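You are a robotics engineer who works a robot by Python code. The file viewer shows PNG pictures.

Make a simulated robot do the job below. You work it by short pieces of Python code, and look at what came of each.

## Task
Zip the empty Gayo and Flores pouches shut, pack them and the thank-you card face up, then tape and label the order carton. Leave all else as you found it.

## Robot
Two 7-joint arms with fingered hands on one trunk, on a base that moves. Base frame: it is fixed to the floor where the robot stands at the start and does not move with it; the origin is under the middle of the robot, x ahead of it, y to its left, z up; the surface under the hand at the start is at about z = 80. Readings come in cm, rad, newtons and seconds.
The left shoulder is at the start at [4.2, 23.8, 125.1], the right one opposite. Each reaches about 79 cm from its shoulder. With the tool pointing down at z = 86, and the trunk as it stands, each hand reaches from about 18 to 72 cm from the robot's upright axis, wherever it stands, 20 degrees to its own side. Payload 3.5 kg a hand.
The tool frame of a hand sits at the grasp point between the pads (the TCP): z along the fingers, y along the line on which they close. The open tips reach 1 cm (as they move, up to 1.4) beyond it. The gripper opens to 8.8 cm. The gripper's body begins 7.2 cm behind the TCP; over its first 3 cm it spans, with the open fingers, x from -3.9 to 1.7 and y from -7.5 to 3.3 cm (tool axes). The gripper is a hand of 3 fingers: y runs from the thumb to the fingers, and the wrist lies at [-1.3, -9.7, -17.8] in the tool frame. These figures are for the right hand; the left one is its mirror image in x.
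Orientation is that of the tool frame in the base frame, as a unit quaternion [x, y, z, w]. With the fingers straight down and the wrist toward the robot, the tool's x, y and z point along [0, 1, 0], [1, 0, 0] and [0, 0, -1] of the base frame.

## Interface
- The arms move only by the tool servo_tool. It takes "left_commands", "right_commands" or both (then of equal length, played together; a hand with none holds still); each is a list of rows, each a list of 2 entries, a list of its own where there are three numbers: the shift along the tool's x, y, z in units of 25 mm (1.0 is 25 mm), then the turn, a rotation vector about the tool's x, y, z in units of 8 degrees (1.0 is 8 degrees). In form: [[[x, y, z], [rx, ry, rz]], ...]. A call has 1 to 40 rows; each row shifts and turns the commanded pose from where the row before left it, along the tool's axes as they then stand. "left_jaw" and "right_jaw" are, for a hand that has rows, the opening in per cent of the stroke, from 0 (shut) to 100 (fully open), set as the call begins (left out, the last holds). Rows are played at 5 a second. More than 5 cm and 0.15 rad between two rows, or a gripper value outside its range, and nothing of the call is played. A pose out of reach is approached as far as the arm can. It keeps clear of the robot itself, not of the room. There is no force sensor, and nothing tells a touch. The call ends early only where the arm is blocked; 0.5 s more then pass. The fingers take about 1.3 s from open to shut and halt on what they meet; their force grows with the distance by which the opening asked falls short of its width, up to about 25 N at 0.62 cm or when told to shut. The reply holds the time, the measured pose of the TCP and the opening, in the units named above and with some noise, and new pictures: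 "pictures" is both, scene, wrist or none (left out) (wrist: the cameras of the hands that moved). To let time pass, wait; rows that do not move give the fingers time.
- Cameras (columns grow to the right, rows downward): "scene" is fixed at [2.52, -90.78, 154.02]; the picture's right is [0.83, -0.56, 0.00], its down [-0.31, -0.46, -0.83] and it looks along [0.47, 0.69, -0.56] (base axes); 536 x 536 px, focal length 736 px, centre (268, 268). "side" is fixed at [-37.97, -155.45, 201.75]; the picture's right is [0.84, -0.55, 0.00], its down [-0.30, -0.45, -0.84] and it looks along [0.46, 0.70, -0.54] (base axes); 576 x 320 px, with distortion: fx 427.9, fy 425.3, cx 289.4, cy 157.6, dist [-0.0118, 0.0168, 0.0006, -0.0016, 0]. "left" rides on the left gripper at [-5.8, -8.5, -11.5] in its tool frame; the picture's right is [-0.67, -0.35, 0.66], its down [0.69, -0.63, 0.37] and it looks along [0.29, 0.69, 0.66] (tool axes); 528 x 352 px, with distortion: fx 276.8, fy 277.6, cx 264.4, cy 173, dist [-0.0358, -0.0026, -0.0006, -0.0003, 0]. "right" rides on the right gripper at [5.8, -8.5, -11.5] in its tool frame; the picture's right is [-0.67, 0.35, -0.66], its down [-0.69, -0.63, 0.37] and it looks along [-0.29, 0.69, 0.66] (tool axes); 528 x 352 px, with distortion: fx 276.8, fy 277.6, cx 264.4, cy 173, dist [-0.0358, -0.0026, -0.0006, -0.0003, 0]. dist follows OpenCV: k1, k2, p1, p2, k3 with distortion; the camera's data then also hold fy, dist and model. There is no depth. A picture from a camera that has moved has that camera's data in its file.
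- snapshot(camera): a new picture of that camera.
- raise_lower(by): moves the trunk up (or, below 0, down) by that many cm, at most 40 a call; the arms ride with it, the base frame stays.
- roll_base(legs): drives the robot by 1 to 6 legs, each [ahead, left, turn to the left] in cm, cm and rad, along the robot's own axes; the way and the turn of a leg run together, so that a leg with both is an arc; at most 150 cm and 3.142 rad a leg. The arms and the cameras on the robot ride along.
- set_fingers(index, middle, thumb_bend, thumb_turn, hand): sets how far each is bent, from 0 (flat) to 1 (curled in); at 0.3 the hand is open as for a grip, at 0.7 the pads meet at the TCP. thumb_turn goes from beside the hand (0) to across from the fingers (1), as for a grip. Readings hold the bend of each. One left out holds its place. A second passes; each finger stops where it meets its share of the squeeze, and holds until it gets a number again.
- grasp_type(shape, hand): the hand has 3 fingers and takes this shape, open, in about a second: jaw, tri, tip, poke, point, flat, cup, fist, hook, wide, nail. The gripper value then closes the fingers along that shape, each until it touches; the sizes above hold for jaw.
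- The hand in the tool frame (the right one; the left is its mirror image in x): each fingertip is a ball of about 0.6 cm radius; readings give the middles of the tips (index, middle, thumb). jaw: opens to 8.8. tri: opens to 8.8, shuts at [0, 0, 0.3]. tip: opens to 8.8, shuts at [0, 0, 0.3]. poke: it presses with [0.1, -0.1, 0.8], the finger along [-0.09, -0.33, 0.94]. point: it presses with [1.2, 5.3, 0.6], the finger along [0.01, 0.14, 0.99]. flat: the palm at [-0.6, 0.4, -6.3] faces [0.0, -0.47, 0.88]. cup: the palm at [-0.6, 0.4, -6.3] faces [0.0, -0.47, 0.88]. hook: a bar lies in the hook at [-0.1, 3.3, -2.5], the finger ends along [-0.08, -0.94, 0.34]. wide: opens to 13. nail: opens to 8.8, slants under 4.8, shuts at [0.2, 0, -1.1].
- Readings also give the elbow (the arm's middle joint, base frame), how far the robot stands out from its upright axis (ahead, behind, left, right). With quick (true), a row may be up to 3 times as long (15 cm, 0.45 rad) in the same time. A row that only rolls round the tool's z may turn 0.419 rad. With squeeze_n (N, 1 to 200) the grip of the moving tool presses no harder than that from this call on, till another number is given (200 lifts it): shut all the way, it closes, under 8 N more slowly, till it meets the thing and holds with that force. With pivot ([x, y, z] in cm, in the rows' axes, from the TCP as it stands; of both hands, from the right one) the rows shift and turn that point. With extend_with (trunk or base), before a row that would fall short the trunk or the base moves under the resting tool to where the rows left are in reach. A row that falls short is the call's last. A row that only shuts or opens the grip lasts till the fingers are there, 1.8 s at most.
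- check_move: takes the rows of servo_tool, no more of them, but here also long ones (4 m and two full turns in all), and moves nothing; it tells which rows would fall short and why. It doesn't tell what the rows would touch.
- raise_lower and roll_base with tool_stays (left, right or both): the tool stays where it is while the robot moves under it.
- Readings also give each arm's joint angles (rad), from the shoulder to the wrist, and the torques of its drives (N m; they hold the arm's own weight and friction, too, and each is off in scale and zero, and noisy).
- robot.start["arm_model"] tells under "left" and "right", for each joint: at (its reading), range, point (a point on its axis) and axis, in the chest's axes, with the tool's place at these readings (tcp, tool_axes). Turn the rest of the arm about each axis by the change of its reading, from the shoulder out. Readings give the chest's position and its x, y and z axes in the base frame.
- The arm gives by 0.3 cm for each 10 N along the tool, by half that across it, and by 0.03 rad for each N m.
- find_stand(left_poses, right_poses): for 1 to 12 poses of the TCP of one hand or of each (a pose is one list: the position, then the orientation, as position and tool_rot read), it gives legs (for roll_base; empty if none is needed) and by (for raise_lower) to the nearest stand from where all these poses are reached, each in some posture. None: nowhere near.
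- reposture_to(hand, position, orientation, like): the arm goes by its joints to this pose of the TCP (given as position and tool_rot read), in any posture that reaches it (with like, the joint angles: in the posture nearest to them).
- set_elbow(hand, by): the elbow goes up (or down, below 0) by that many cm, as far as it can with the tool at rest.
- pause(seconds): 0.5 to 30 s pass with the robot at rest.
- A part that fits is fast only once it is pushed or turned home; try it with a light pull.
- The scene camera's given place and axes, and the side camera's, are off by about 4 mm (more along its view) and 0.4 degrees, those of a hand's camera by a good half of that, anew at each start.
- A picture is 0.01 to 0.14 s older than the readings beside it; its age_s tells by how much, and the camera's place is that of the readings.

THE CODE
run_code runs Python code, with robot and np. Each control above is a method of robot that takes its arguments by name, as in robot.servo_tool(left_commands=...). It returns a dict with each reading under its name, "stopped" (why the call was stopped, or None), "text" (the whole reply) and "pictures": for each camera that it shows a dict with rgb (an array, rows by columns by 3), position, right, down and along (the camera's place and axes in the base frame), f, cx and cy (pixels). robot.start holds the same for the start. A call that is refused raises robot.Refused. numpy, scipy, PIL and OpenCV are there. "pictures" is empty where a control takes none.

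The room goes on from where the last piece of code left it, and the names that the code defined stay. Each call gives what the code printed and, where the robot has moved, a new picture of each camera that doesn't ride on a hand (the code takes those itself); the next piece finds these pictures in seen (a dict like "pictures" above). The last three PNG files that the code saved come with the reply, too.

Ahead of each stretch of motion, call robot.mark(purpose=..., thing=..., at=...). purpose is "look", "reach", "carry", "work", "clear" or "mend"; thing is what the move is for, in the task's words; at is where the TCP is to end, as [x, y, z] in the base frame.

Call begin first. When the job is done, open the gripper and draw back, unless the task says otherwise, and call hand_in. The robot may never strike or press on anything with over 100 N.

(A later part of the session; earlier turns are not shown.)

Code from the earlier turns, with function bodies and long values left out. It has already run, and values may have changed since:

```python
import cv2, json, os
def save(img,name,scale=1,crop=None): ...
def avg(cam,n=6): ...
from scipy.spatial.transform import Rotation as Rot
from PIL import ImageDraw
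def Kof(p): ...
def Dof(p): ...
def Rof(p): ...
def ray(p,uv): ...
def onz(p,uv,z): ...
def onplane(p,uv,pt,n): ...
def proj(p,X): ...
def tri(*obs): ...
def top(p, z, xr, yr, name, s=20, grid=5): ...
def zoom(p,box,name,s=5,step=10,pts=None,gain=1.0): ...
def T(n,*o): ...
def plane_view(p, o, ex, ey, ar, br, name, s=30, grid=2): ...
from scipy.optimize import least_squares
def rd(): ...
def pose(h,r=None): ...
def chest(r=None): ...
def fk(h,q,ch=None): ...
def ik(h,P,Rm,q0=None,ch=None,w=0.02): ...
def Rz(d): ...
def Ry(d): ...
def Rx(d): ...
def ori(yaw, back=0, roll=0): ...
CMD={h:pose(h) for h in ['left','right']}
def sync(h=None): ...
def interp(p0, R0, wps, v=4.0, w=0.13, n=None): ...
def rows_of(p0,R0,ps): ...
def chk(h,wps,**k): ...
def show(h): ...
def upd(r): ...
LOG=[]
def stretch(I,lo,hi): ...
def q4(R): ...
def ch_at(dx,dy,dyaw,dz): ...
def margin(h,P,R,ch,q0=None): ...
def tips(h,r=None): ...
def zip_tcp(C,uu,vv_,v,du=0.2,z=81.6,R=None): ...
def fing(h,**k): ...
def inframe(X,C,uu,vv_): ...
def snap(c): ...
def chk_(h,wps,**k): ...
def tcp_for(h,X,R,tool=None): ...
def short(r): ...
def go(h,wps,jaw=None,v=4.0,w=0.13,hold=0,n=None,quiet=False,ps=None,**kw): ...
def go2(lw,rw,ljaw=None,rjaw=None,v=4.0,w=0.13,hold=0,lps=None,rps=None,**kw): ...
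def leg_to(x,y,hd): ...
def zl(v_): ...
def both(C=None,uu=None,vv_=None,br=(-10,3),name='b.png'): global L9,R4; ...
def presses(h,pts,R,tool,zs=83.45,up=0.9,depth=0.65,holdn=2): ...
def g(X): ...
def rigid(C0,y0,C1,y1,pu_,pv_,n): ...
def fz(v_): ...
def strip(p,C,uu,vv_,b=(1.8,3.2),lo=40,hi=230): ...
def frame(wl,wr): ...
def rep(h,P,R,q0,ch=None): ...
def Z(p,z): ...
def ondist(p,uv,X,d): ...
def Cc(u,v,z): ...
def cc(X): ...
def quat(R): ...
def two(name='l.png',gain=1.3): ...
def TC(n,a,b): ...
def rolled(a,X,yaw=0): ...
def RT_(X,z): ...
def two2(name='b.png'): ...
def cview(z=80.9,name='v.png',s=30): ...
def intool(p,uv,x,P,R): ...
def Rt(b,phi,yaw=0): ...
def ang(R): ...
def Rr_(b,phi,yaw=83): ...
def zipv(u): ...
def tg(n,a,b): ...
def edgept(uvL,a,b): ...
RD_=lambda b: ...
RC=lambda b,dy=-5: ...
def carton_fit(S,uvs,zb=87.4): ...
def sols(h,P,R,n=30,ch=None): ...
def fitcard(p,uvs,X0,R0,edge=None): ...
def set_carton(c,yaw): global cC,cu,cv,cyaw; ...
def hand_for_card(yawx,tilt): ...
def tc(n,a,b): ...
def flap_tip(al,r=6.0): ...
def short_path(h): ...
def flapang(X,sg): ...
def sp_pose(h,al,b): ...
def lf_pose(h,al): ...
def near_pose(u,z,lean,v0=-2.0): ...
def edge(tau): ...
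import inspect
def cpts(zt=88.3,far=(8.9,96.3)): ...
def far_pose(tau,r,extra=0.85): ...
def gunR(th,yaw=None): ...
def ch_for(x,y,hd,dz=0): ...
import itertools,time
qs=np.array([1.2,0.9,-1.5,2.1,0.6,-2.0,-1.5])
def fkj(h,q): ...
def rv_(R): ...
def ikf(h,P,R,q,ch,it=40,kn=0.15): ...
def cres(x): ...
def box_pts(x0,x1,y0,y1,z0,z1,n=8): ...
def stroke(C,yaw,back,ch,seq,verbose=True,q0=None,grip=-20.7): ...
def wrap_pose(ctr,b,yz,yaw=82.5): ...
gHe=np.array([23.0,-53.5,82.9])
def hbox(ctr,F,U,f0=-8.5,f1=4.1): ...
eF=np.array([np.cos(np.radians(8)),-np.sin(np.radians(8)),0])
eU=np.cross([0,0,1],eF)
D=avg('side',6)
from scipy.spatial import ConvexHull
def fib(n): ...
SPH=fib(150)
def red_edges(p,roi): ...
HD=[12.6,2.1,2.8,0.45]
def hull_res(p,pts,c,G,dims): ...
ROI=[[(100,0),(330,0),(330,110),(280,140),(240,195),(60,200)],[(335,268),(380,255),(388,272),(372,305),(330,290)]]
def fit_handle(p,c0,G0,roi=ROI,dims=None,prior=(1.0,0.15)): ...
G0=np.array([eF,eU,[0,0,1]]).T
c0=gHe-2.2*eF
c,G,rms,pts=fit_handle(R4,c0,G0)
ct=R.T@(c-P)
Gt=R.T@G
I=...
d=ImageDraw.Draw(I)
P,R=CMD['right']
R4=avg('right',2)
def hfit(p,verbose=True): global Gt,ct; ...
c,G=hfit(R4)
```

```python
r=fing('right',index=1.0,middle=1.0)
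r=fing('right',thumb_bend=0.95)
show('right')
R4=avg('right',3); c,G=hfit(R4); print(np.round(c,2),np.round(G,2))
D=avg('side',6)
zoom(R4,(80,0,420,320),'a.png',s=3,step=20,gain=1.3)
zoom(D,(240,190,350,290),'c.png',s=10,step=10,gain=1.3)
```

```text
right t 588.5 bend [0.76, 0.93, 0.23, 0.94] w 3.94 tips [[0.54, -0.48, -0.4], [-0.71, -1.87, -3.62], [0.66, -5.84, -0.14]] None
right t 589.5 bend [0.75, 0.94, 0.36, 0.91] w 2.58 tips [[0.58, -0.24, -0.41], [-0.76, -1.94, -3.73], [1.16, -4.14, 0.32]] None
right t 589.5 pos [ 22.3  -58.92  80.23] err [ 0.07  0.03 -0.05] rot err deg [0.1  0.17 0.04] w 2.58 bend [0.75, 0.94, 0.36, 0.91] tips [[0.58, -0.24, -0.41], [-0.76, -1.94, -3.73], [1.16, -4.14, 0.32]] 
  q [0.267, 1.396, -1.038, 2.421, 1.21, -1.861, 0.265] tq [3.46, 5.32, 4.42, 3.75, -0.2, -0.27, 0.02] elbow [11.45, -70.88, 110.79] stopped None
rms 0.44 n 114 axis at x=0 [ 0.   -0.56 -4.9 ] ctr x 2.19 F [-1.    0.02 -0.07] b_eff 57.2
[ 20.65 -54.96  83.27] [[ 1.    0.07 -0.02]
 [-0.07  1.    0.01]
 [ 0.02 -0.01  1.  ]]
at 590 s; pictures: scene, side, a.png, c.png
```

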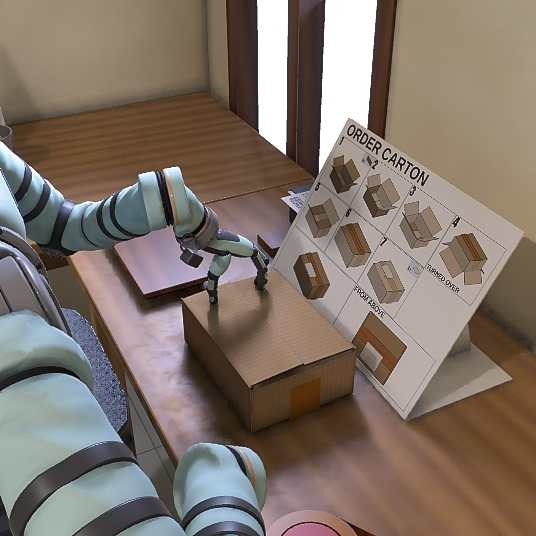

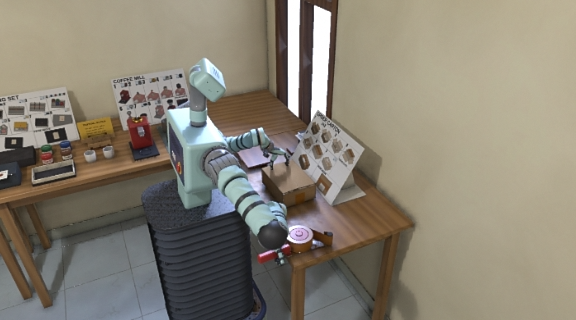

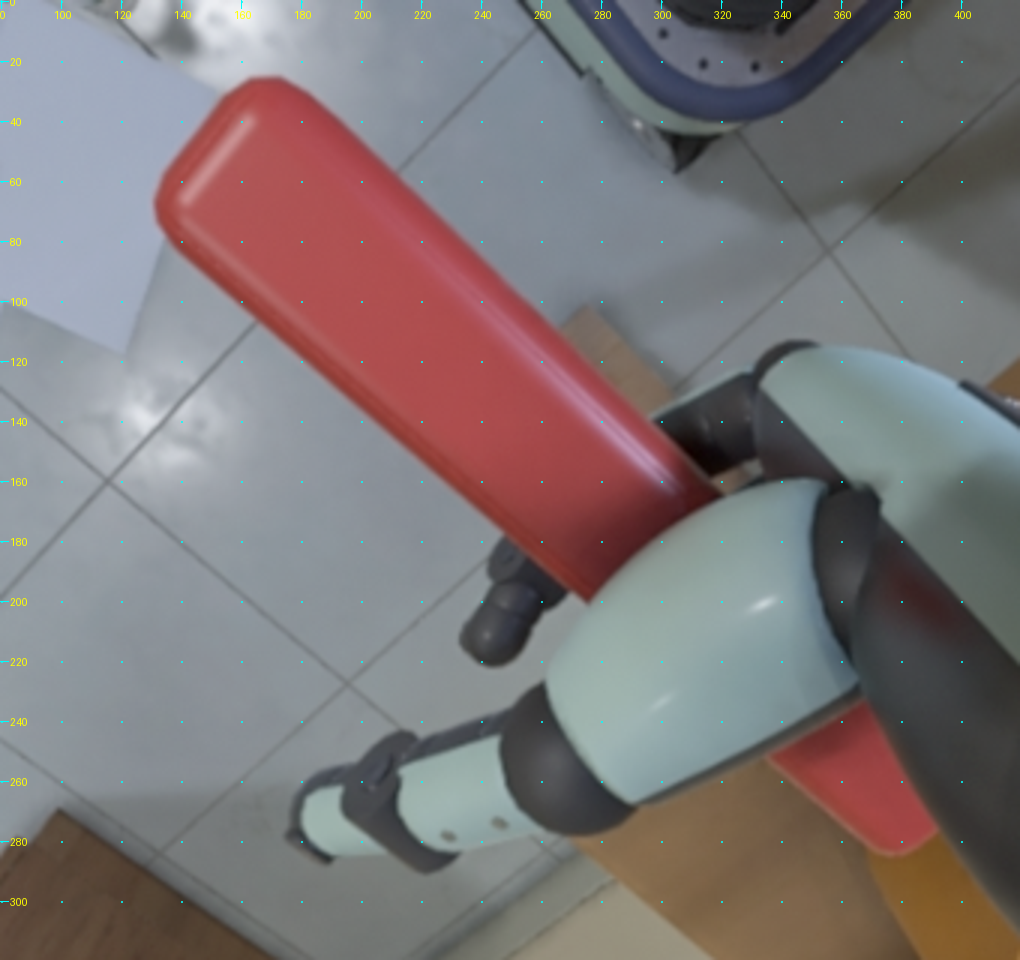

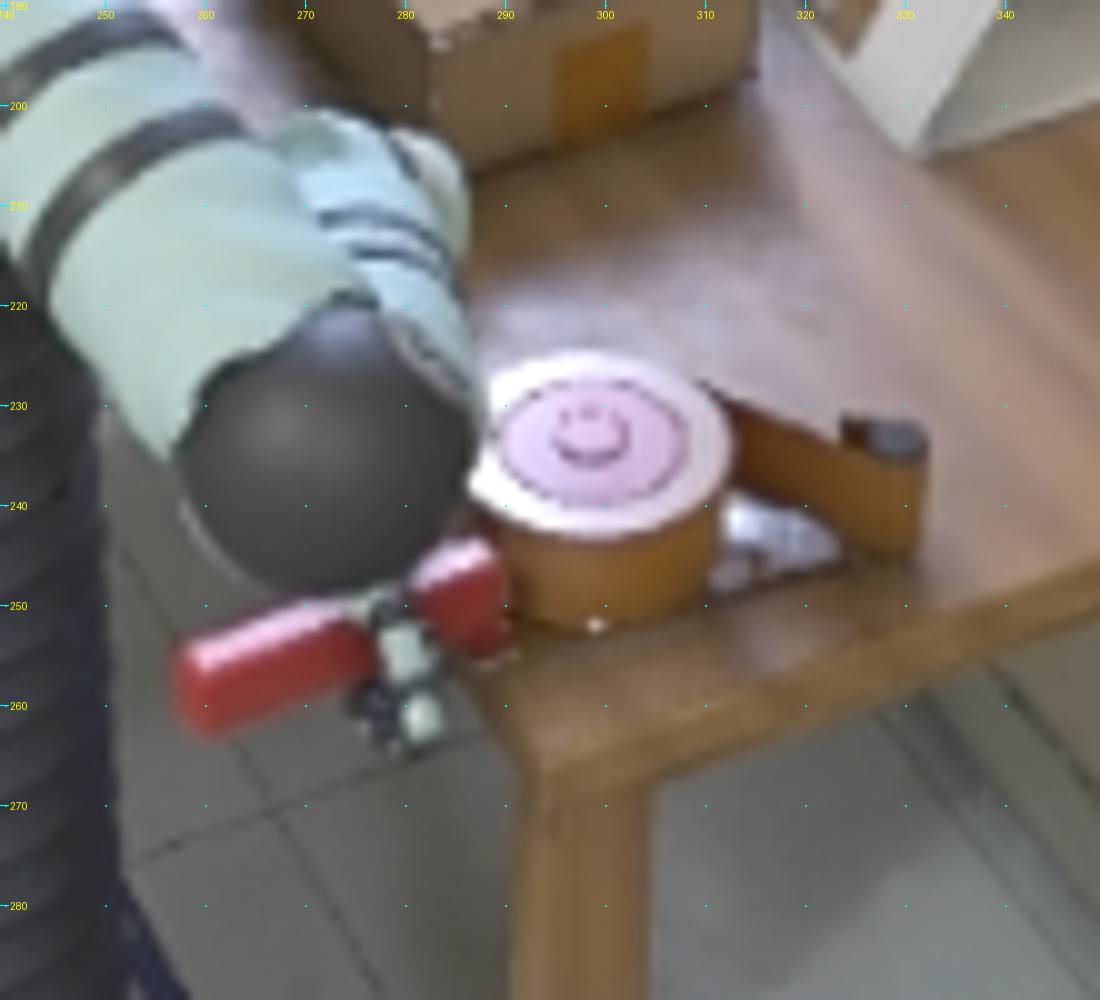

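```python
ROL=np.array([23.58,-3.2,0.]); RLC=np.array([13.06,2.73,0.])
def hand_for(X,G):
    # TCP pose that puts the roller centre at X with gun axes G
    R_=G@Gt.T; return (np.array(X,float)-G@ROL-R_@ct,R_)
def gun_now():
    P,R=pose('right'); G=R@Gt; return P+R@ct+G@ROL,G
X0,G0=gun_now(); print(np.round(X0,2))
def stroke2(ch,seq,q0=None,verbose=False):
    q=qs if q0 is None else q0; out=[]
    for (vv,z,th) in seq:
        q,e,m,pts=ikf('right',*hand_for(Cc(0,vv,z),gunR(th)),q,ch); out.append((e,m))
        if verbose: print((vv,z,th),'e %.1f'%e,np.round(q,2),'m %.2f'%m,'el',np.round(pts[3]),'wr',np.round(pts[5]),'d %.0f'%np.linalg.norm(pts[5]-pts[1]))
    return np.array(out)
SEQ=[(-12.5,83.5,100),(-12.5,89,88),(-4,89.7,70),(9,89.7,45),(12.5,84,38),(12.5,84,65)]
res=[]; qL=np.array(rd()['left_joint angles'])
for bx,by,hd,dz in itertools.product([-4,0,4,8],[-12,-6,0,5],[-0.3,-0.127,0.05],[0,6]):
    ch=ch_for(bx,by,hd,dz); o=stroke2(ch,SEQ)
    q,e,m,pts=ikf('left',*CMD['left'],qL,ch)
    res.append((bx,by,hd,dz,round(float(o[:,0].max()),1),round(float(o[:,1].min()),2),round(float(e),1),round(float(m),2)))
res.sort(key=lambda t:t[4]-t[5]+t[6])
for t in res[:20]: print(t)
```

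```text
[ 43.96 -59.74  83.69]
(0, 5, -0.127, 0, 0.0, 0.34, 0.0, 0.43)
(4, 5, -0.3, 0, 0.0, 0.34, 0.0, 0.54)
(-4, 5, 0.05, 0, 0.0, 0.33, 0.0, 0.15)
(0, 5, -0.127, 6, 0.0, 0.33, 0.0, 0.39)
(8, 5, -0.3, 6, 0.0, 0.33, 0.0, 0.49)
(0, 5, 0.05, 6, 0.0, 0.32, 0.0, 0.16)
(4, 5, -0.3, 6, 0.0, 0.32, 0.0, 0.54)
(4, 5, -0.127, 6, 0.0, 0.32, 0.0, 0.39)
(4, 0, -0.127, 6, 0.0, 0.3, 0.0, 0.52)
(-4, 0, 0.05, 0, 0.0, 0.29, 0.0, 0.36)
(-4, 0, 0.05, 6, 0.0, 0.29, 0.0, 0.29)
(0, 0, -0.127, 0, 0.0, 0.29, 0.0, 0.56)
(0, 0, 0.05, 6, 0.0, 0.29, 0.0, 0.35)
(0, 5, -0.3, 0, 0.0, 0.29, 0.0, 0.58)
(4, 0, -0.3, 0, 0.0, 0.29, 0.0, 0.56)
(-4, 5, -0.127, 0, 0.0, 0.28, 0.0, 0.41)
(-4, 5, -0.127, 6, 0.0, 0.28, 0.0, 0.35)
(0, -6, 0.05, 6, 0.0, 0.28, 0.0, 0.52)
(0, 0, -0.127, 6, 0.0, 0.28, 0.0, 0.53)
(8, 0, -0.3, 6, 0.0, 0.28, 0.0, 0.59)
at 590 s; pictures: none, as the robot has not moved
```

```python
DB=np.array([0-8.59,2+17.06,0])
Xh=Cc(0,-16.5,91)-DB; Gh=gunR(95)
def gun_pts():
    a=np.linspace(0,2*np.pi,16,endpoint=False); P=[]
    for n_ in(-2.9,2.8):
        P+=[RLC+[5.4*np.cos(t),5.4*np.sin(t),n_] for t in a]+[ROL+[1.3*np.cos(t),1.3*np.sin(t),n_] for t in a[::2]]
        P+=[ROL+[-1,2.4,n_],np.array([4.3,-1.5,n_]),np.array([4.3,4,n_])]
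    P+=[np.array([-6.3,a_,b_]) for a_ in(-1,1) for b_ in(-1.4,1.4)]
    return np.array(P)
GP=gun_pts()
def path_report(ps,ch,q=None,every=3):
    q=np.array(rd()['right_joint angles']) if q is None else q
    for i,(P,R) in enumerate(ps):
        q,e,m,pts=ikf('right',P,R,q,ch,it=14,kn=0.08); g=P+R@ct+GP@(R@Gt).T
        if i%every==0 or i==len(ps)-1 or e>0.3: print(i,'e %.1f m %.2f'%(e,m),np.round(q,2),'el',np.round(pts[3]),'wr',np.round(pts[5]),'gun z %.1f'%g[:,2].min(),'x %.0f..%.0f y %.0f..%.0f'%(g[:,0].min(),g[:,0].max(),g[:,1].min(),g[:,1].max()))
    return q
P,R=CMD['right']; Pe,Re=hand_for(Xh,Gh)
def via(Hc,G): R_=G@Gt.T; return (np.array(Hc,float)-R_@ct,R_)
rvv=Rot.from_matrix(Gh@G0.T).as_rotvec(); print(np.degrees(np.linalg.norm(rvv)),rvv/np.linalg.norm(rvv),np.round(Pe+Re@ct,1))
G1=Rot.from_rotvec(rvv*0.25).as_matrix()@G0; G2=Rot.from_rotvec(rvv*0.6).as_matrix()@G0
SW=[(P+[0.5,0,2.5],R,1.0),via((33,-55,96),G1)+(4,),via((47,-57,110),G2)+(4,),(Pe,Re,4)]
ps=interp(P,R,SW); print(len(ps)); path_report(ps,chest())
print(chk_('right',SW))
```

```text
174.88786496728332 [-0.71  0.03  0.7 ] [ 56.1 -61.4 114.2]
28
0 e 0.0 m 0.07 [ 0.28  1.41 -1.03  2.44  1.23 -1.87  0.27] el [ 11. -71. 111.] wr [ 25. -49.  99.] gun z 81.3 x 14..45 y -61..-48
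3 e 0.0 m 0.02 [ 0.4   1.39 -1.03  2.49  1.41 -2.12  0.35] el [ 13. -71. 111.] wr [ 27. -47. 102.] gun z 84.0 x 17..48 y -59..-46
6 e 0.0 m 0.03 [ 0.86  1.28 -1.36  2.49  1.76 -2.63  0.6 ] el [ 22. -69. 113.] wr [ 30. -43. 104.] gun z 86.4 x 23..54 y -58..-43
9 e 0.0 m 0.06 [ 1.42  1.18 -1.88  2.45  1.83 -2.69  0.6 ] el [ 30. -66. 120.] wr [ 33. -41. 105.] gun z 88.4 x 28..58 y -60..-41
12 e 0.0 m 0.08 [ 1.73  1.09 -2.18  2.43  1.7  -2.65  0.41] el [ 33. -62. 125.] wr [ 33. -41. 106.] gun z 90.0 x 33..60 y -61..-39
15 e 0.0 m 0.10 [ 1.79  1.16 -2.22  2.41  1.34 -2.59 -0.04] el [ 31. -63. 127.] wr [ 35. -43. 107.] gun z 92.2 x 39..61 y -62..-37
18 e 0.0 m 0.15 [ 1.82  1.31 -2.26  2.36  0.68 -2.21 -0.69] el [ 27. -66. 128.] wr [ 36. -47. 108.] gun z 93.7 x 44..61 y -63..-38
21 e 0.0 m 0.24 [ 1.78  1.46 -2.31  2.27  0.04 -1.75 -1.14] el [ 23. -68. 127.] wr [ 36. -53. 107.] gun z 91.9 x 46..60 y -64..-42
24 e 0.0 m 0.35 [ 1.71  1.59 -2.22  2.1  -0.51 -1.24 -1.39] el [ 19. -70. 127.] wr [ 38. -59. 107.] gun z 90.2 x 49..59 y -65..-48
27 e 0.0 m 0.49 [ 1.64  1.63 -2.07  1.87 -1.12 -0.85 -1.29] el [ 18. -70. 127.] wr [ 41. -65. 110.] gun z 89.7 x 53..60 y -69..-55
every row is in reach
at 590 s; pictures: scene, side
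```

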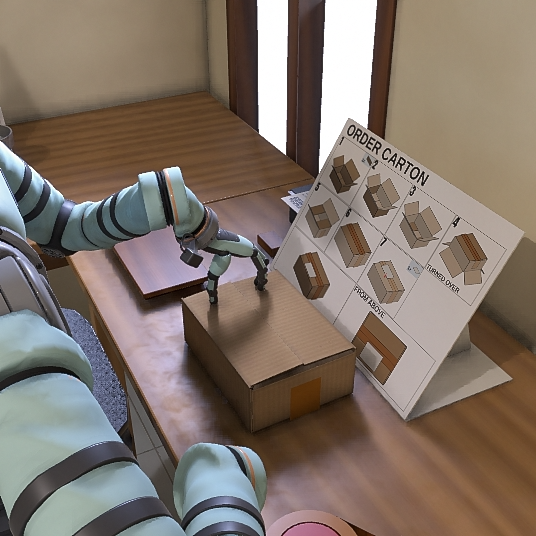

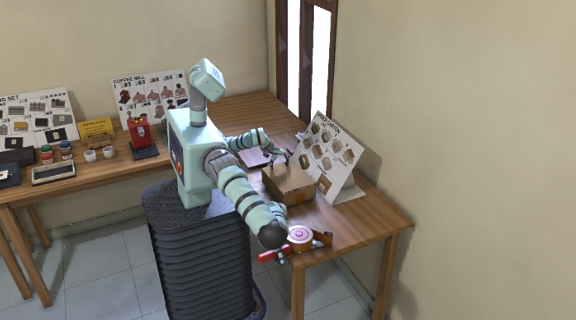

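```python
ax_=-rvv/np.linalg.norm(rvv); an=2*np.pi-np.linalg.norm(rvv)
Gs=lambda t: Rot.from_rotvec(ax_*an*t).as_matrix()@G0
SW=[(P+[0.5,0,2.5],R,1.0),via((32,-53,94),Gs(0.2))+(4,),via((46,-52,106),Gs(0.5))+(4,),via((52,-57,112),Gs(0.75))+(4,),(Pe,Re,4)]
ps=interp(P,R,SW,w=0.14); print(len(ps)); qe=path_report(ps,chest())
print(chk_('right',SW))
stroke2(ch_for(0,2,-0.127),SEQ,q0=qe,verbose=True);
```

```text
27
0 e 0.0 m 0.07 [ 0.28  1.41 -1.03  2.44  1.23 -1.87  0.27] el [ 11. -71. 111.] wr [ 25. -49.  99.] gun z 81.3 x 14..45 y -61..-48
3 e 0.0 m 0.06 [ 0.35  1.49 -0.92  2.45  1.45 -1.79  0.24] el [ 12. -72. 114.] wr [ 28. -51. 103.] gun z 84.5 x 17..47 y -63..-48
6 e 0.0 m 0.23 [ 0.46  1.55 -0.74  2.28  1.86 -1.57  0.12] el [ 13. -72. 117.] wr [ 35. -55. 108.] gun z 86.8 x 24..51 y -68..-49
9 e 0.0 m 0.45 [ 0.53  1.55 -0.62  2.07  2.22 -1.47  0.06] el [ 14. -72. 118.] wr [ 40. -60. 112.] gun z 88.2 x 31..54 y -72..-47
12 e 0.0 m 0.39 [ 0.55  1.5  -0.52  1.88  2.47 -1.39  0.11] el [ 15. -71. 117.] wr [ 43. -64. 114.] gun z 88.7 x 37..58 y -73..-47
15 e 0.0 m 0.28 [ 0.48  1.4  -0.34  1.75  2.58 -1.28  0.22] el [ 15. -71. 114.] wr [ 44. -67. 115.] gun z 88.4 x 43..60 y -72..-47
18 e 0.0 m 0.31 [ 0.35  1.26 -0.1   1.7   2.55 -1.14  0.37] el [ 14. -70. 110.] wr [ 43. -70. 114.] gun z 87.9 x 47..60 y -71..-50
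21 e 0.0 m 0.47 [ 0.27  1.11  0.05  1.72  2.39 -0.9   0.56] el [ 13. -69. 106.] wr [ 41. -70. 112.] gun z 87.9 x 50..59 y -71..-54
24 e 0.0 m 0.72 [ 0.23  1.05  0.06  1.79  2.14 -0.51  0.79] el [ 13. -68. 104.] wr [ 41. -68. 110.] gun z 88.4 x 52..58 y -70..-58
26 e 0.0 m 0.67 [ 0.27  1.26 -0.19  1.84  1.9   0.03  1.07] el [ 13. -70. 109.] wr [ 41. -65. 110.] gun z 89.7 x 53..60 y -69..-55
every row is in reach
(-12.5, 83.5, 100) e 0.0 [ 0.2   0.74  0.02  1.75  1.84 -0.29  0.89] m 0.76 el [  4. -43.  96.] wr [ 33. -44. 101.] d 42
(-12.5, 89, 88) e 0.0 [ 0.29  0.79  0.02  1.95  1.06 -0.49  1.67] m 0.56 el [  7. -44.  98.] wr [ 33. -40. 109.] d 38
(-4, 89.7, 70) e 0.0 [ 0.48  0.47 -0.2   2.11  0.55 -0.97  1.88] m 0.40 el [ 14. -36.  94.] wr [ 35. -25. 111.] d 34
(9, 89.7, 45) e 0.0 [ 0.8   0.14 -0.71  1.82  0.09 -1.34  2.06] m 0.54 el [ 23. -24.  97.] wr [ 37.  -3. 110.] d 41
(12.5, 84, 38) e 0.0 [ 0.86  0.07 -0.92  1.55 -0.08 -1.28  2.21] m 0.47 el [ 23. -22.  97.] wr [ 37.   3. 103.] d 46
(12.5, 84, 65) e 0.0 [ 0.66  0.21 -0.68  1.85 -0.07 -1.03  2.29] m 0.61 el [ 19. -27.  94.] wr [ 36.  -7. 105.] d 40
at 590 s; pictures: scene, side
```

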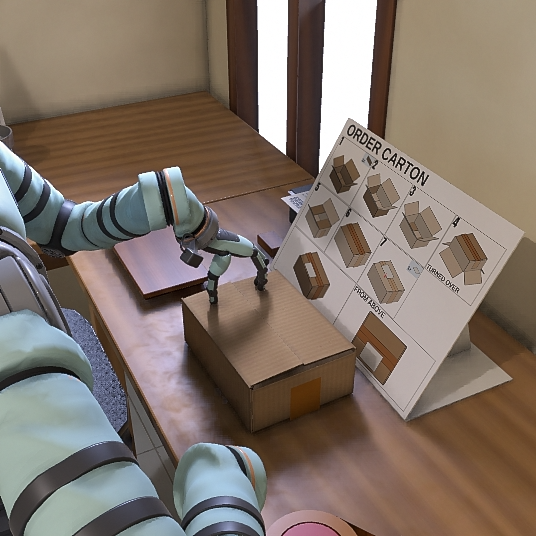

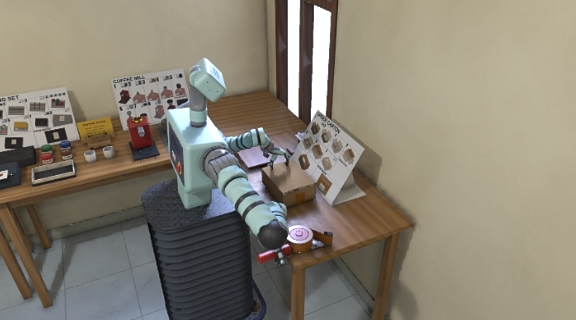

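```python
for b_ in [(8.59,-17.06,-0.127),(4,-14,-0.127),(4,-8,-0.127),(0,-8,-0.127),(2,-3,-0.127),(0,2,-0.127)]:
    o=stroke2(ch_for(*b_),SEQ,q0=qe); print(b_,np.round(o[:,0],1),np.round(o[:,1],2))
robot.mark(purpose='carry',thing='tape gun',at=[round(float(x),1) for x in Pe])
r=go('right',SW[:1])
print('before F',np.round(Gt[:,0],3))
R4=avg('right',2); c,G=hfit(R4); print(np.round(c,2),np.round(G,2))
D=avg('side',4)
zoom(R4,(80,0,420,320),'a.png',s=3,step=20,gain=1.3)
zoom(D,(240,190,350,290),'c.png',s=10,step=10,gain=1.3)
```

```text
(8.59, -17.06, -0.127) [0. 0. 0. 0. 0. 0.] [0.19 0.04 0.23 0.26 0.02 0.36]
(4, -14, -0.127) [0. 0. 0. 0. 0. 0.] [0.35 0.19 0.32 0.36 0.11 0.44]
(4, -8, -0.127) [0. 0. 0. 0. 0. 0.] [0.42 0.24 0.24 0.42 0.32 0.59]
(0, -8, -0.127) [0. 0. 0. 0. 0. 0.] [0.55 0.38 0.28 0.34 0.28 0.51]
(2, -3, -0.127) [0. 0. 0. 0. 0. 0.] [0.58 0.38 0.29 0.32 0.47 0.5 ]
(0, 2, -0.127) [0. 0. 0. 0. 0. 0.] [0.76 0.56 0.4  0.54 0.47 0.61]
right t 590.5 pos [ 22.96 -58.96  82.66] err [ 0.23 -0.01 -0.12] rot err deg [-0.38  0.56 -0.03] w 2.7 bend [0.75, 0.94, 0.36, 0.92] tips [[0.63, -0.05, -0.44], [-0.76, -1.94, -3.73], [1.14, -4.3, 0.25]] 
  q [0.312, 1.445, -1.016, 2.48, 1.311, -1.906, 0.295] tq [4.29, 5.3, 4.69, 3.8, -0.3, -0.35, 0.14] elbow [11.81, -70.98, 112.46] stopped None
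before F [-1.    0.02 -0.07]
rms 0.48 n 114 axis at x=0 [ 0.   -0.62 -5.06] ctr x 2.16 F [-1.    0.05 -0.05] b_eff 57.1
[ 21.39 -54.86  85.9 ] [[ 1.    0.07  0.03]
 [-0.07  1.    0.02]
 [-0.03 -0.02  1.  ]]
at 591 s; pictures: scene, side, a.png, c.png
```

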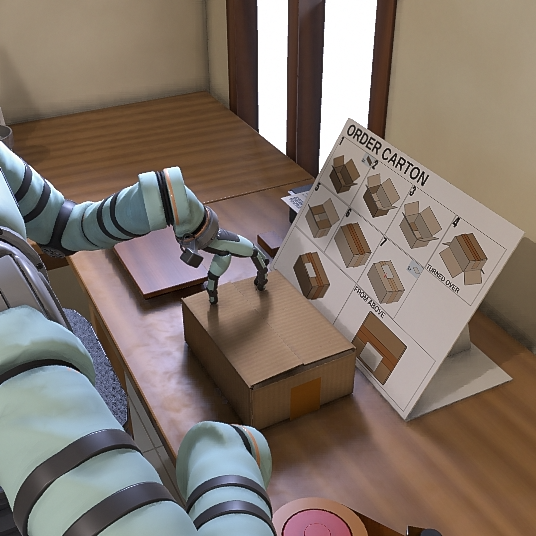

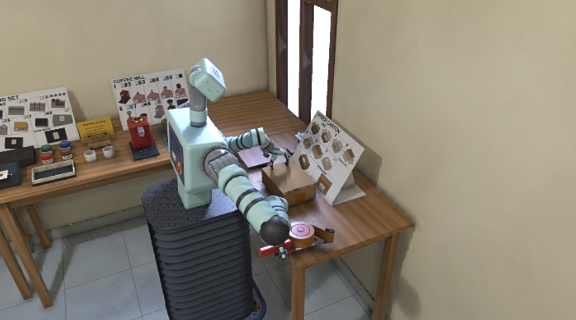

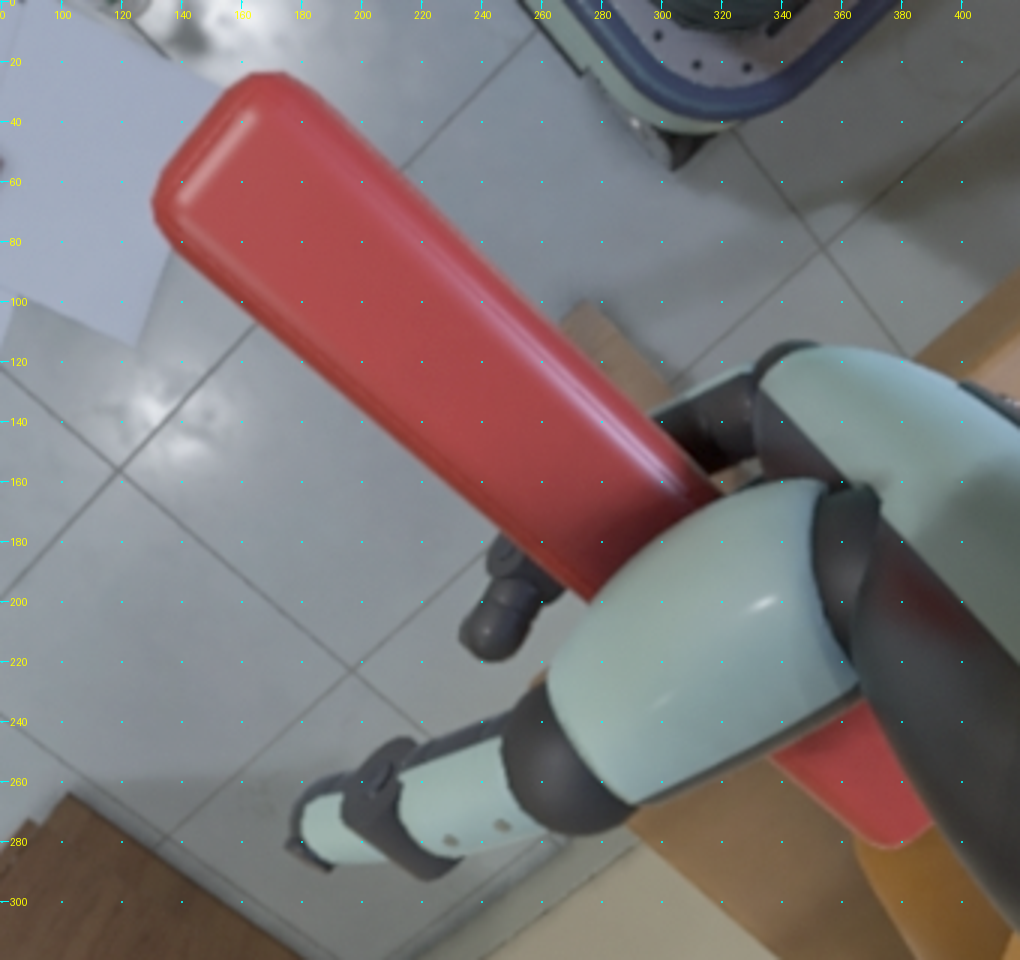

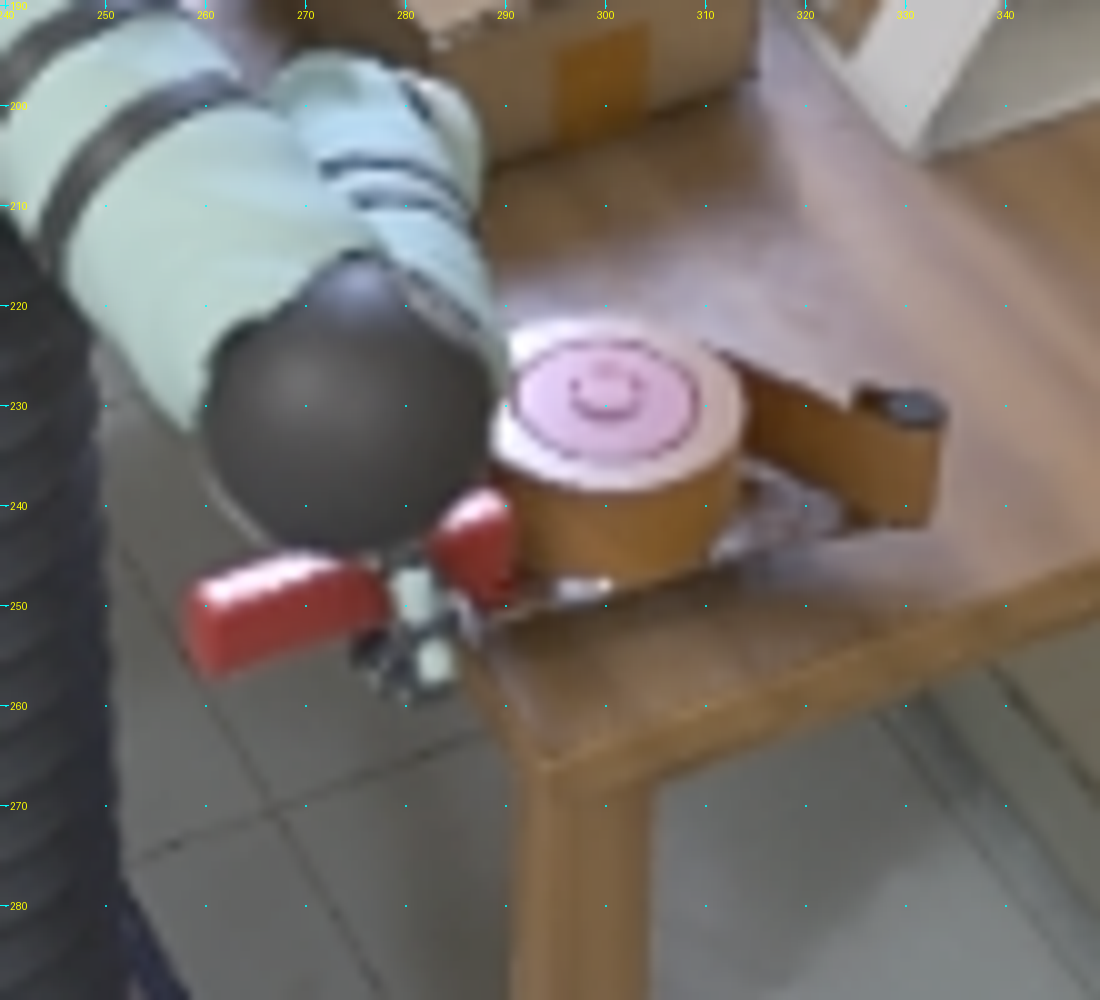

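```python
BT=(1.0,-3.0,-0.127); DB=np.array([BT[0]-8.59,BT[1]+17.06,0])
Xh=Cc(0,-17,91)-DB; Gh=gunR(98); Pe,Re=hand_for(Xh,Gh)
X0,G0=gun_now()
rvv=Rot.from_matrix(Gh@G0.T).as_rotvec(); ax_=rvv/np.linalg.norm(rvv); an=np.linalg.norm(rvv)
if ax_[0]<0: ax_=-ax_; an=2*np.pi-an
print(ax_,np.degrees(an))
SW=[via((32,-53,94),Gs(0.2))+(4,),via((46,-52,106),Gs(0.5))+(4,),via((52,-55,112),Gs(0.75))+(4,),(Pe,Re,4)]
ps=interp(*CMD['right'],SW,w=0.14); qe=path_report(ps,chest(),every=6)
t=chk_('right',SW); print(t)
if t.startswith('every'):
    r=go('right',None,ps=ps)
    R4=avg('right',2); c,G=hfit(R4); show('left')
    S=avg('scene',6); D=avg('side',6); L9=avg('left',3)
    zoom(R4,(0,0,528,352),'a.png',s=2,step=20,gain=1.3)
    zoom(L9,(0,0,528,352),'b.png',s=2,step=20,gain=1.3)
```

```text
[ 0.7  -0.02 -0.72] 187.42851199487697
0 e 0.0 m 0.06 [ 0.36  1.49 -0.93  2.45  1.45 -1.79  0.25] el [ 12. -72. 114.] wr [ 28. -51. 102.] gun z 83.7 x 17..47 y -63..-48
6 e 0.0 m 0.44 [ 0.55  1.55 -0.66  2.08  2.21 -1.5   0.09] el [ 14. -72. 118.] wr [ 40. -59. 111.] gun z 86.9 x 30..54 y -71..-48
12 e 0.0 m 0.30 [ 0.55  1.42 -0.44  1.78  2.56 -1.34  0.25] el [ 16. -71. 115.] wr [ 44. -65. 115.] gun z 87.7 x 42..60 y -71..-46
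18 e 0.0 m 0.45 [ 0.31  1.18 -0.04  1.77  2.41 -0.92  0.58] el [ 14. -70. 107.] wr [ 42. -68. 113.] gun z 87.7 x 49..59 y -69..-51
24 e 0.0 m 0.53 [ 0.41  1.47 -0.51  1.98  2.05  0.35  0.96] el [ 14. -72. 115.] wr [ 40. -62. 110.] gun z 89.7 x 52..59 y -65..-50
every row is in reach
right t 596.0 pos [ 58.81 -54.37 112.51] err [ 0.18 -0.07 -0.01] rot err deg [ 0.06 -0.2  -0.18] w 3.4 bend [0.73, 0.96, 0.37, 0.91] tips [[0.8, 0.67, -0.73], [-0.71, -2.15, -4.19], [1.23, -4.07, 0.29]] 
  q [0.291, 1.349, -0.312, 1.983, 2.368, 0.229, 0.609] tq [5.81, 6.59, 7.7, 2.05, -0.02, 0.07, -0.02] elbow [13.04, -70.95, 111.53] stopped None
Traceback (most recent call last):
  File "code256", line 8, in hfit
    c,G,rms,pts=fit_handle(p,P+R@ct,R@Gt)
                ~~~~~~~~~~^^^^^^^^^^^^^^^
  File "code255", line 30, in fit_handle
    s=least_squares(f,np.zeros(6),loss='soft_l1',f_scale=1.0,diff_step=None,x_scale=[1,1,1,.1,.1,.1])
  File "code255", line 29, in <lambda>
    f=lambda x:np.r_[hull_res(p,pts,c0+x[:3],G0@Rot.from_rotvec(x[3:]).as_matrix(),dims),x[:3]/prior[0],x[3:]/prior[1]]
                     ~~~~~~~~^^^^^^^^^^^^^^^^^^^^^^^^^^^^^^^^^^^^^^^^^^^^^^^^^^^^^^^^^^^
  File "code255", line 24, in hull_res
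    hull_res.c=(pts,o); o=o[:,:2]/o[:,2:]
                          ~^^^^^^
IndexError: too many indices for array: array is 1-dimensional, but 2 were indexed
at 596 s; pictures: scene, side
```

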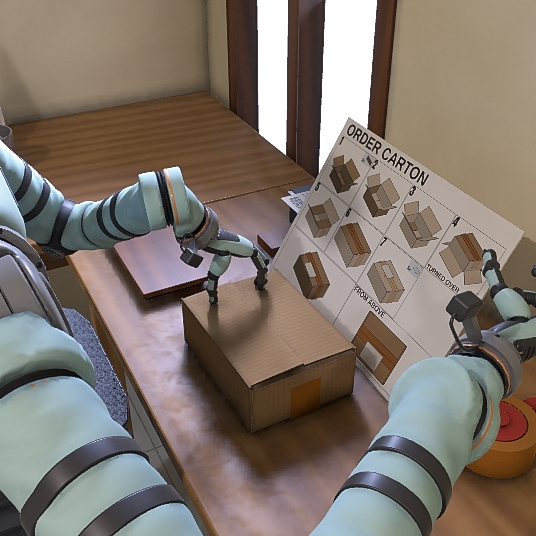

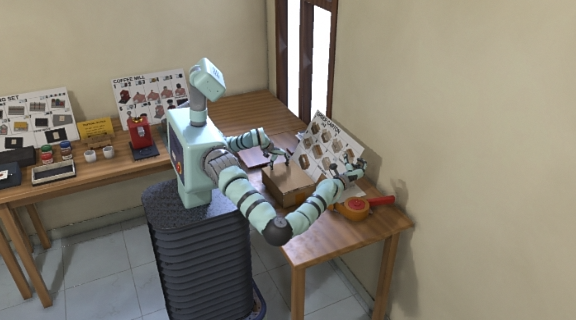

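```python
S=avg('scene',6); D=avg('side',10); R4=avg('right',2)
zoom(D,(300,150,420,250),'a.png',s=12,step=10,gain=1.3)
zoom(S,(380,300,536,500),'b.png',s=6,step=10,gain=1.3)
zoom(R4,(0,0,528,352),'c.png',s=2,step=20,gain=1.3)
print(r['text'])
```

```text
time_s: 596.0
left_position: [49.74, -13.13, 89.54]
left_tool_rot: [0.734, 0.679, 0.0, 0.0]
left_width: 6.33
left_shape: jaw
left_bend: [0.41, 0.39, 0.42, 0.99]
left_fingertips: [[-0.43, 3.76, 0.33], [0.85, 4.01, 0.24], [0.18, -3.85, 0.17]]
left_joint angles: [0.539, 0.428, -0.709, 2.241, 0.983, -2.368, 1.883]
left_joint torques: [4.92, 2.01, 0.9, 2.22, 0.58, 0.54, 0.0]
left_elbow: [32.5, 13.3, 93.73]
right_position: [58.81, -54.37, 112.51]
right_tool_rot: [0.599, 0.24, 0.667, -0.372]
right_width: 3.4
right_shape: fingers
right_bend: [0.73, 0.96, 0.37, 0.91]
right_fingertips: [[0.8, 0.67, -0.73], [-0.71, -2.15, -4.19], [1.23, -4.07, 0.29]]
right_joint angles: [0.291, 1.349, -0.312, 1.983, 2.368, 0.229, 0.609]
right_joint torques: [5.81, 6.59, 7.7, 2.05, -0.02, 0.07, -0.02]
right_elbow: [13.04, -70.95, 111.53]
right joints allow a turn about the tool's z of: [1.92, -2.094]
trunk travel left (down, up): [-26.0, 19.4]
robot x, y, heading: [8.59, -17.06, -0.127]
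stands out: [57.0, 25.5, 40.1, 60.0]
chest position: [8.82, -17.48, 118.42]
chest axes: [[0.9864, -0.1287, -0.1026], [0.1295, 0.9916, 0.0011], [0.1016, -0.0143, 0.9947]]
at 596 s; pictures: a.png, b.png, c.png
```

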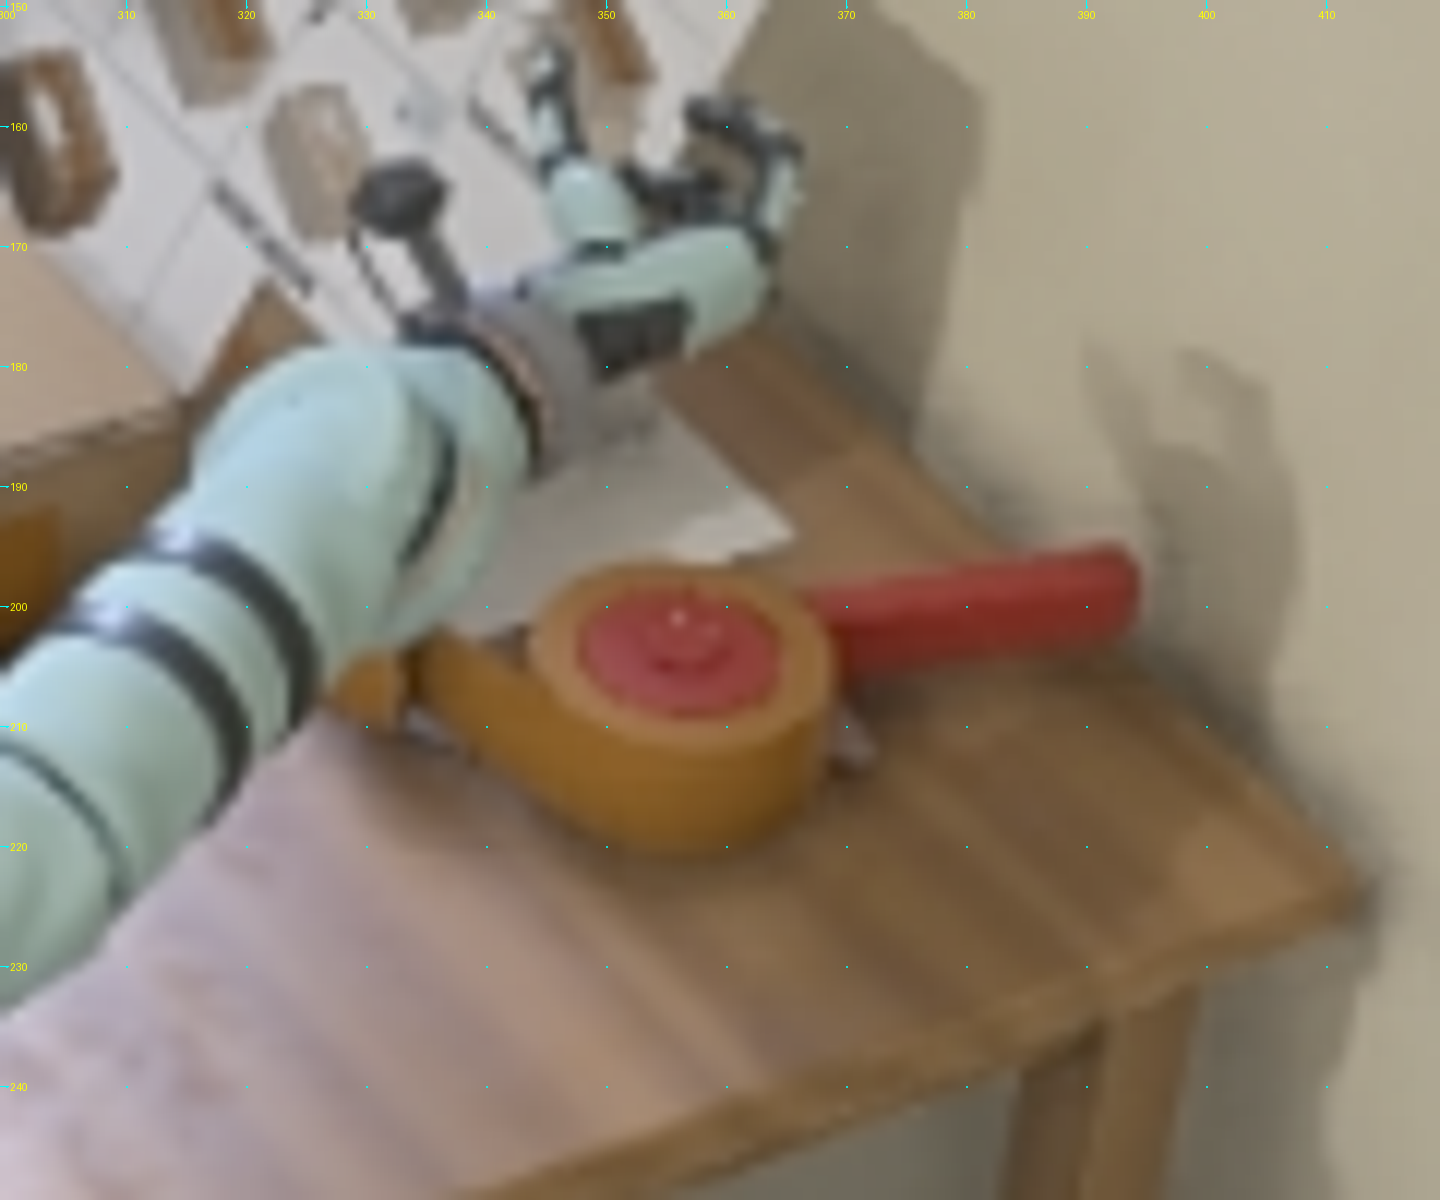

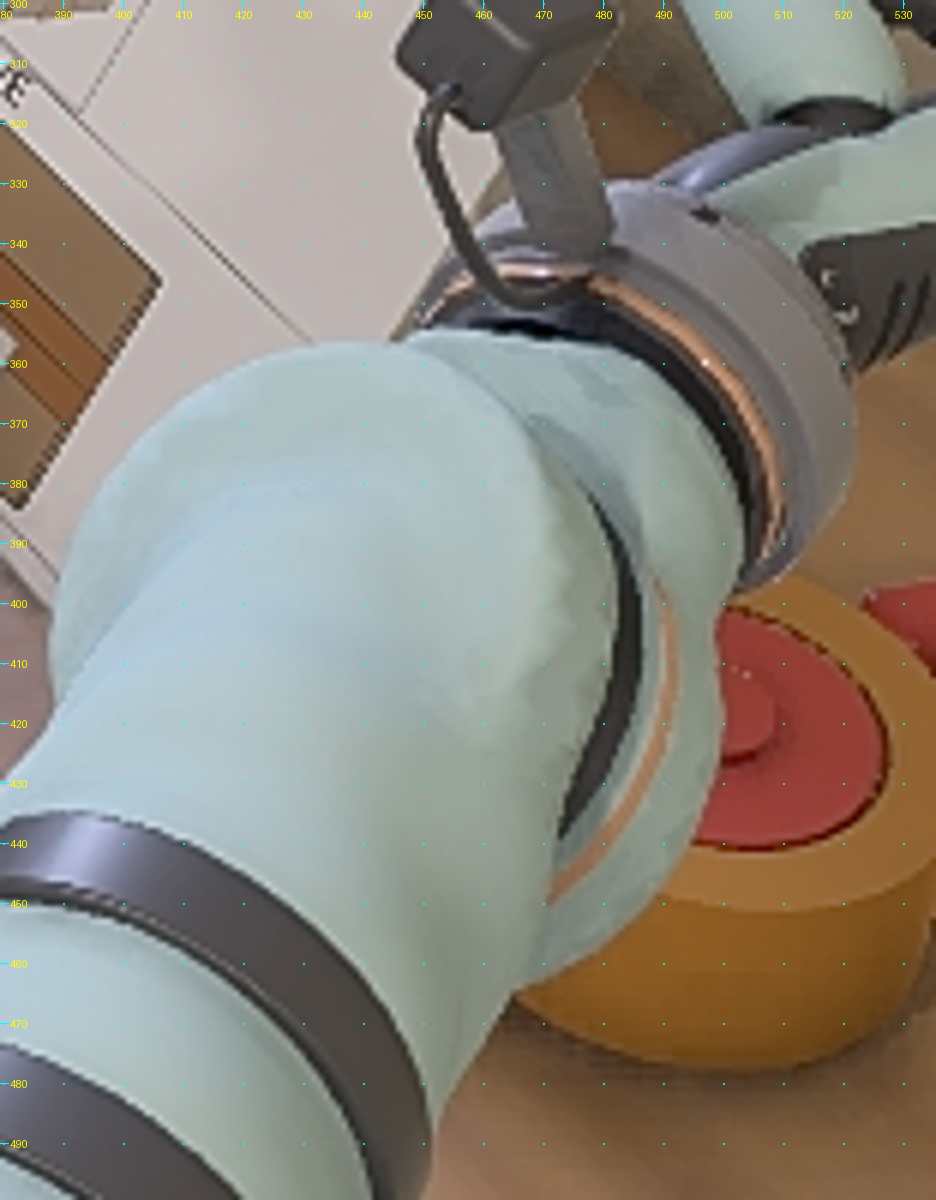

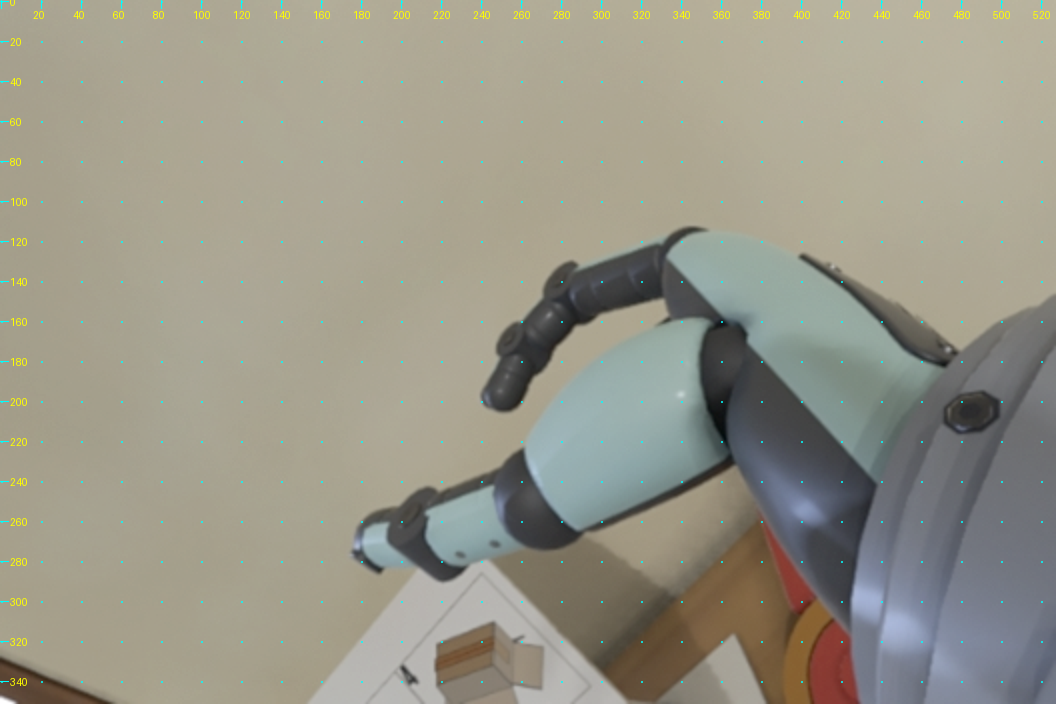

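```python
print(type(LOG),len(LOG)); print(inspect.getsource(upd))
import linecache
hits=[]
for k in list(linecache.cache.keys()):
    if str(k).startswith('code'):
        ls=linecache.getlines(k)
        for l in ls:
            if 'squeeze_n' in l: hits.append((int(str(k)[4:]),l.strip()[:230]))
for h_ in sorted(hits): print(h_)
print('roll',np.round(onz(D,(356,203.5),85.5),2),'handle end',np.round(onz(D,(392,196.5),84.2),2),'handle root',np.round(onz(D,(368,200),84.2),2),'scene roll',np.round(onz(S,(498,416),85.3),2))
print('blade',np.round(onz(D,(333.5,204),85),2),'tape',np.round(onz(D,(336,202),85),2))
for uv in [(413,224),(382,195),(354,176)]: print('table far edge',np.round(onz(D,uv,80),1))
```

```text
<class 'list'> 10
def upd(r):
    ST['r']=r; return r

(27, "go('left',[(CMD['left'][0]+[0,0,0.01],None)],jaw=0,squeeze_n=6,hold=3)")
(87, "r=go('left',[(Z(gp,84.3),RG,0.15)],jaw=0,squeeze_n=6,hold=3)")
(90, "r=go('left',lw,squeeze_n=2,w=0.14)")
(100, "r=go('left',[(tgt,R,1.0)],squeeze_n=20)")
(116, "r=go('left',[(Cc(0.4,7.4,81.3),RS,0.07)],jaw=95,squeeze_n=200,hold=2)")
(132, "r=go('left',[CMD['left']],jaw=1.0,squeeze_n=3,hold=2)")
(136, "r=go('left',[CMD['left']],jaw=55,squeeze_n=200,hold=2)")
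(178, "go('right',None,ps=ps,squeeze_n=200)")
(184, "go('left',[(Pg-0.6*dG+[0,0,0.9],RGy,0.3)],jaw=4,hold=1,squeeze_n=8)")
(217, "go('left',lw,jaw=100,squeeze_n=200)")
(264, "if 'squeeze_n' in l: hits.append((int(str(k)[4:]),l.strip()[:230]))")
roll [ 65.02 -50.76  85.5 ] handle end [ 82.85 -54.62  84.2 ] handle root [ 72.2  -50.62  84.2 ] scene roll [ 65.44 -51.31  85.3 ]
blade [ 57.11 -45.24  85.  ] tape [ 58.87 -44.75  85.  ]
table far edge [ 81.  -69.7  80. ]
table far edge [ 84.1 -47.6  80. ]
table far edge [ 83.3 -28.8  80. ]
at 596 s; pictures: none, as the robot has not moved
```

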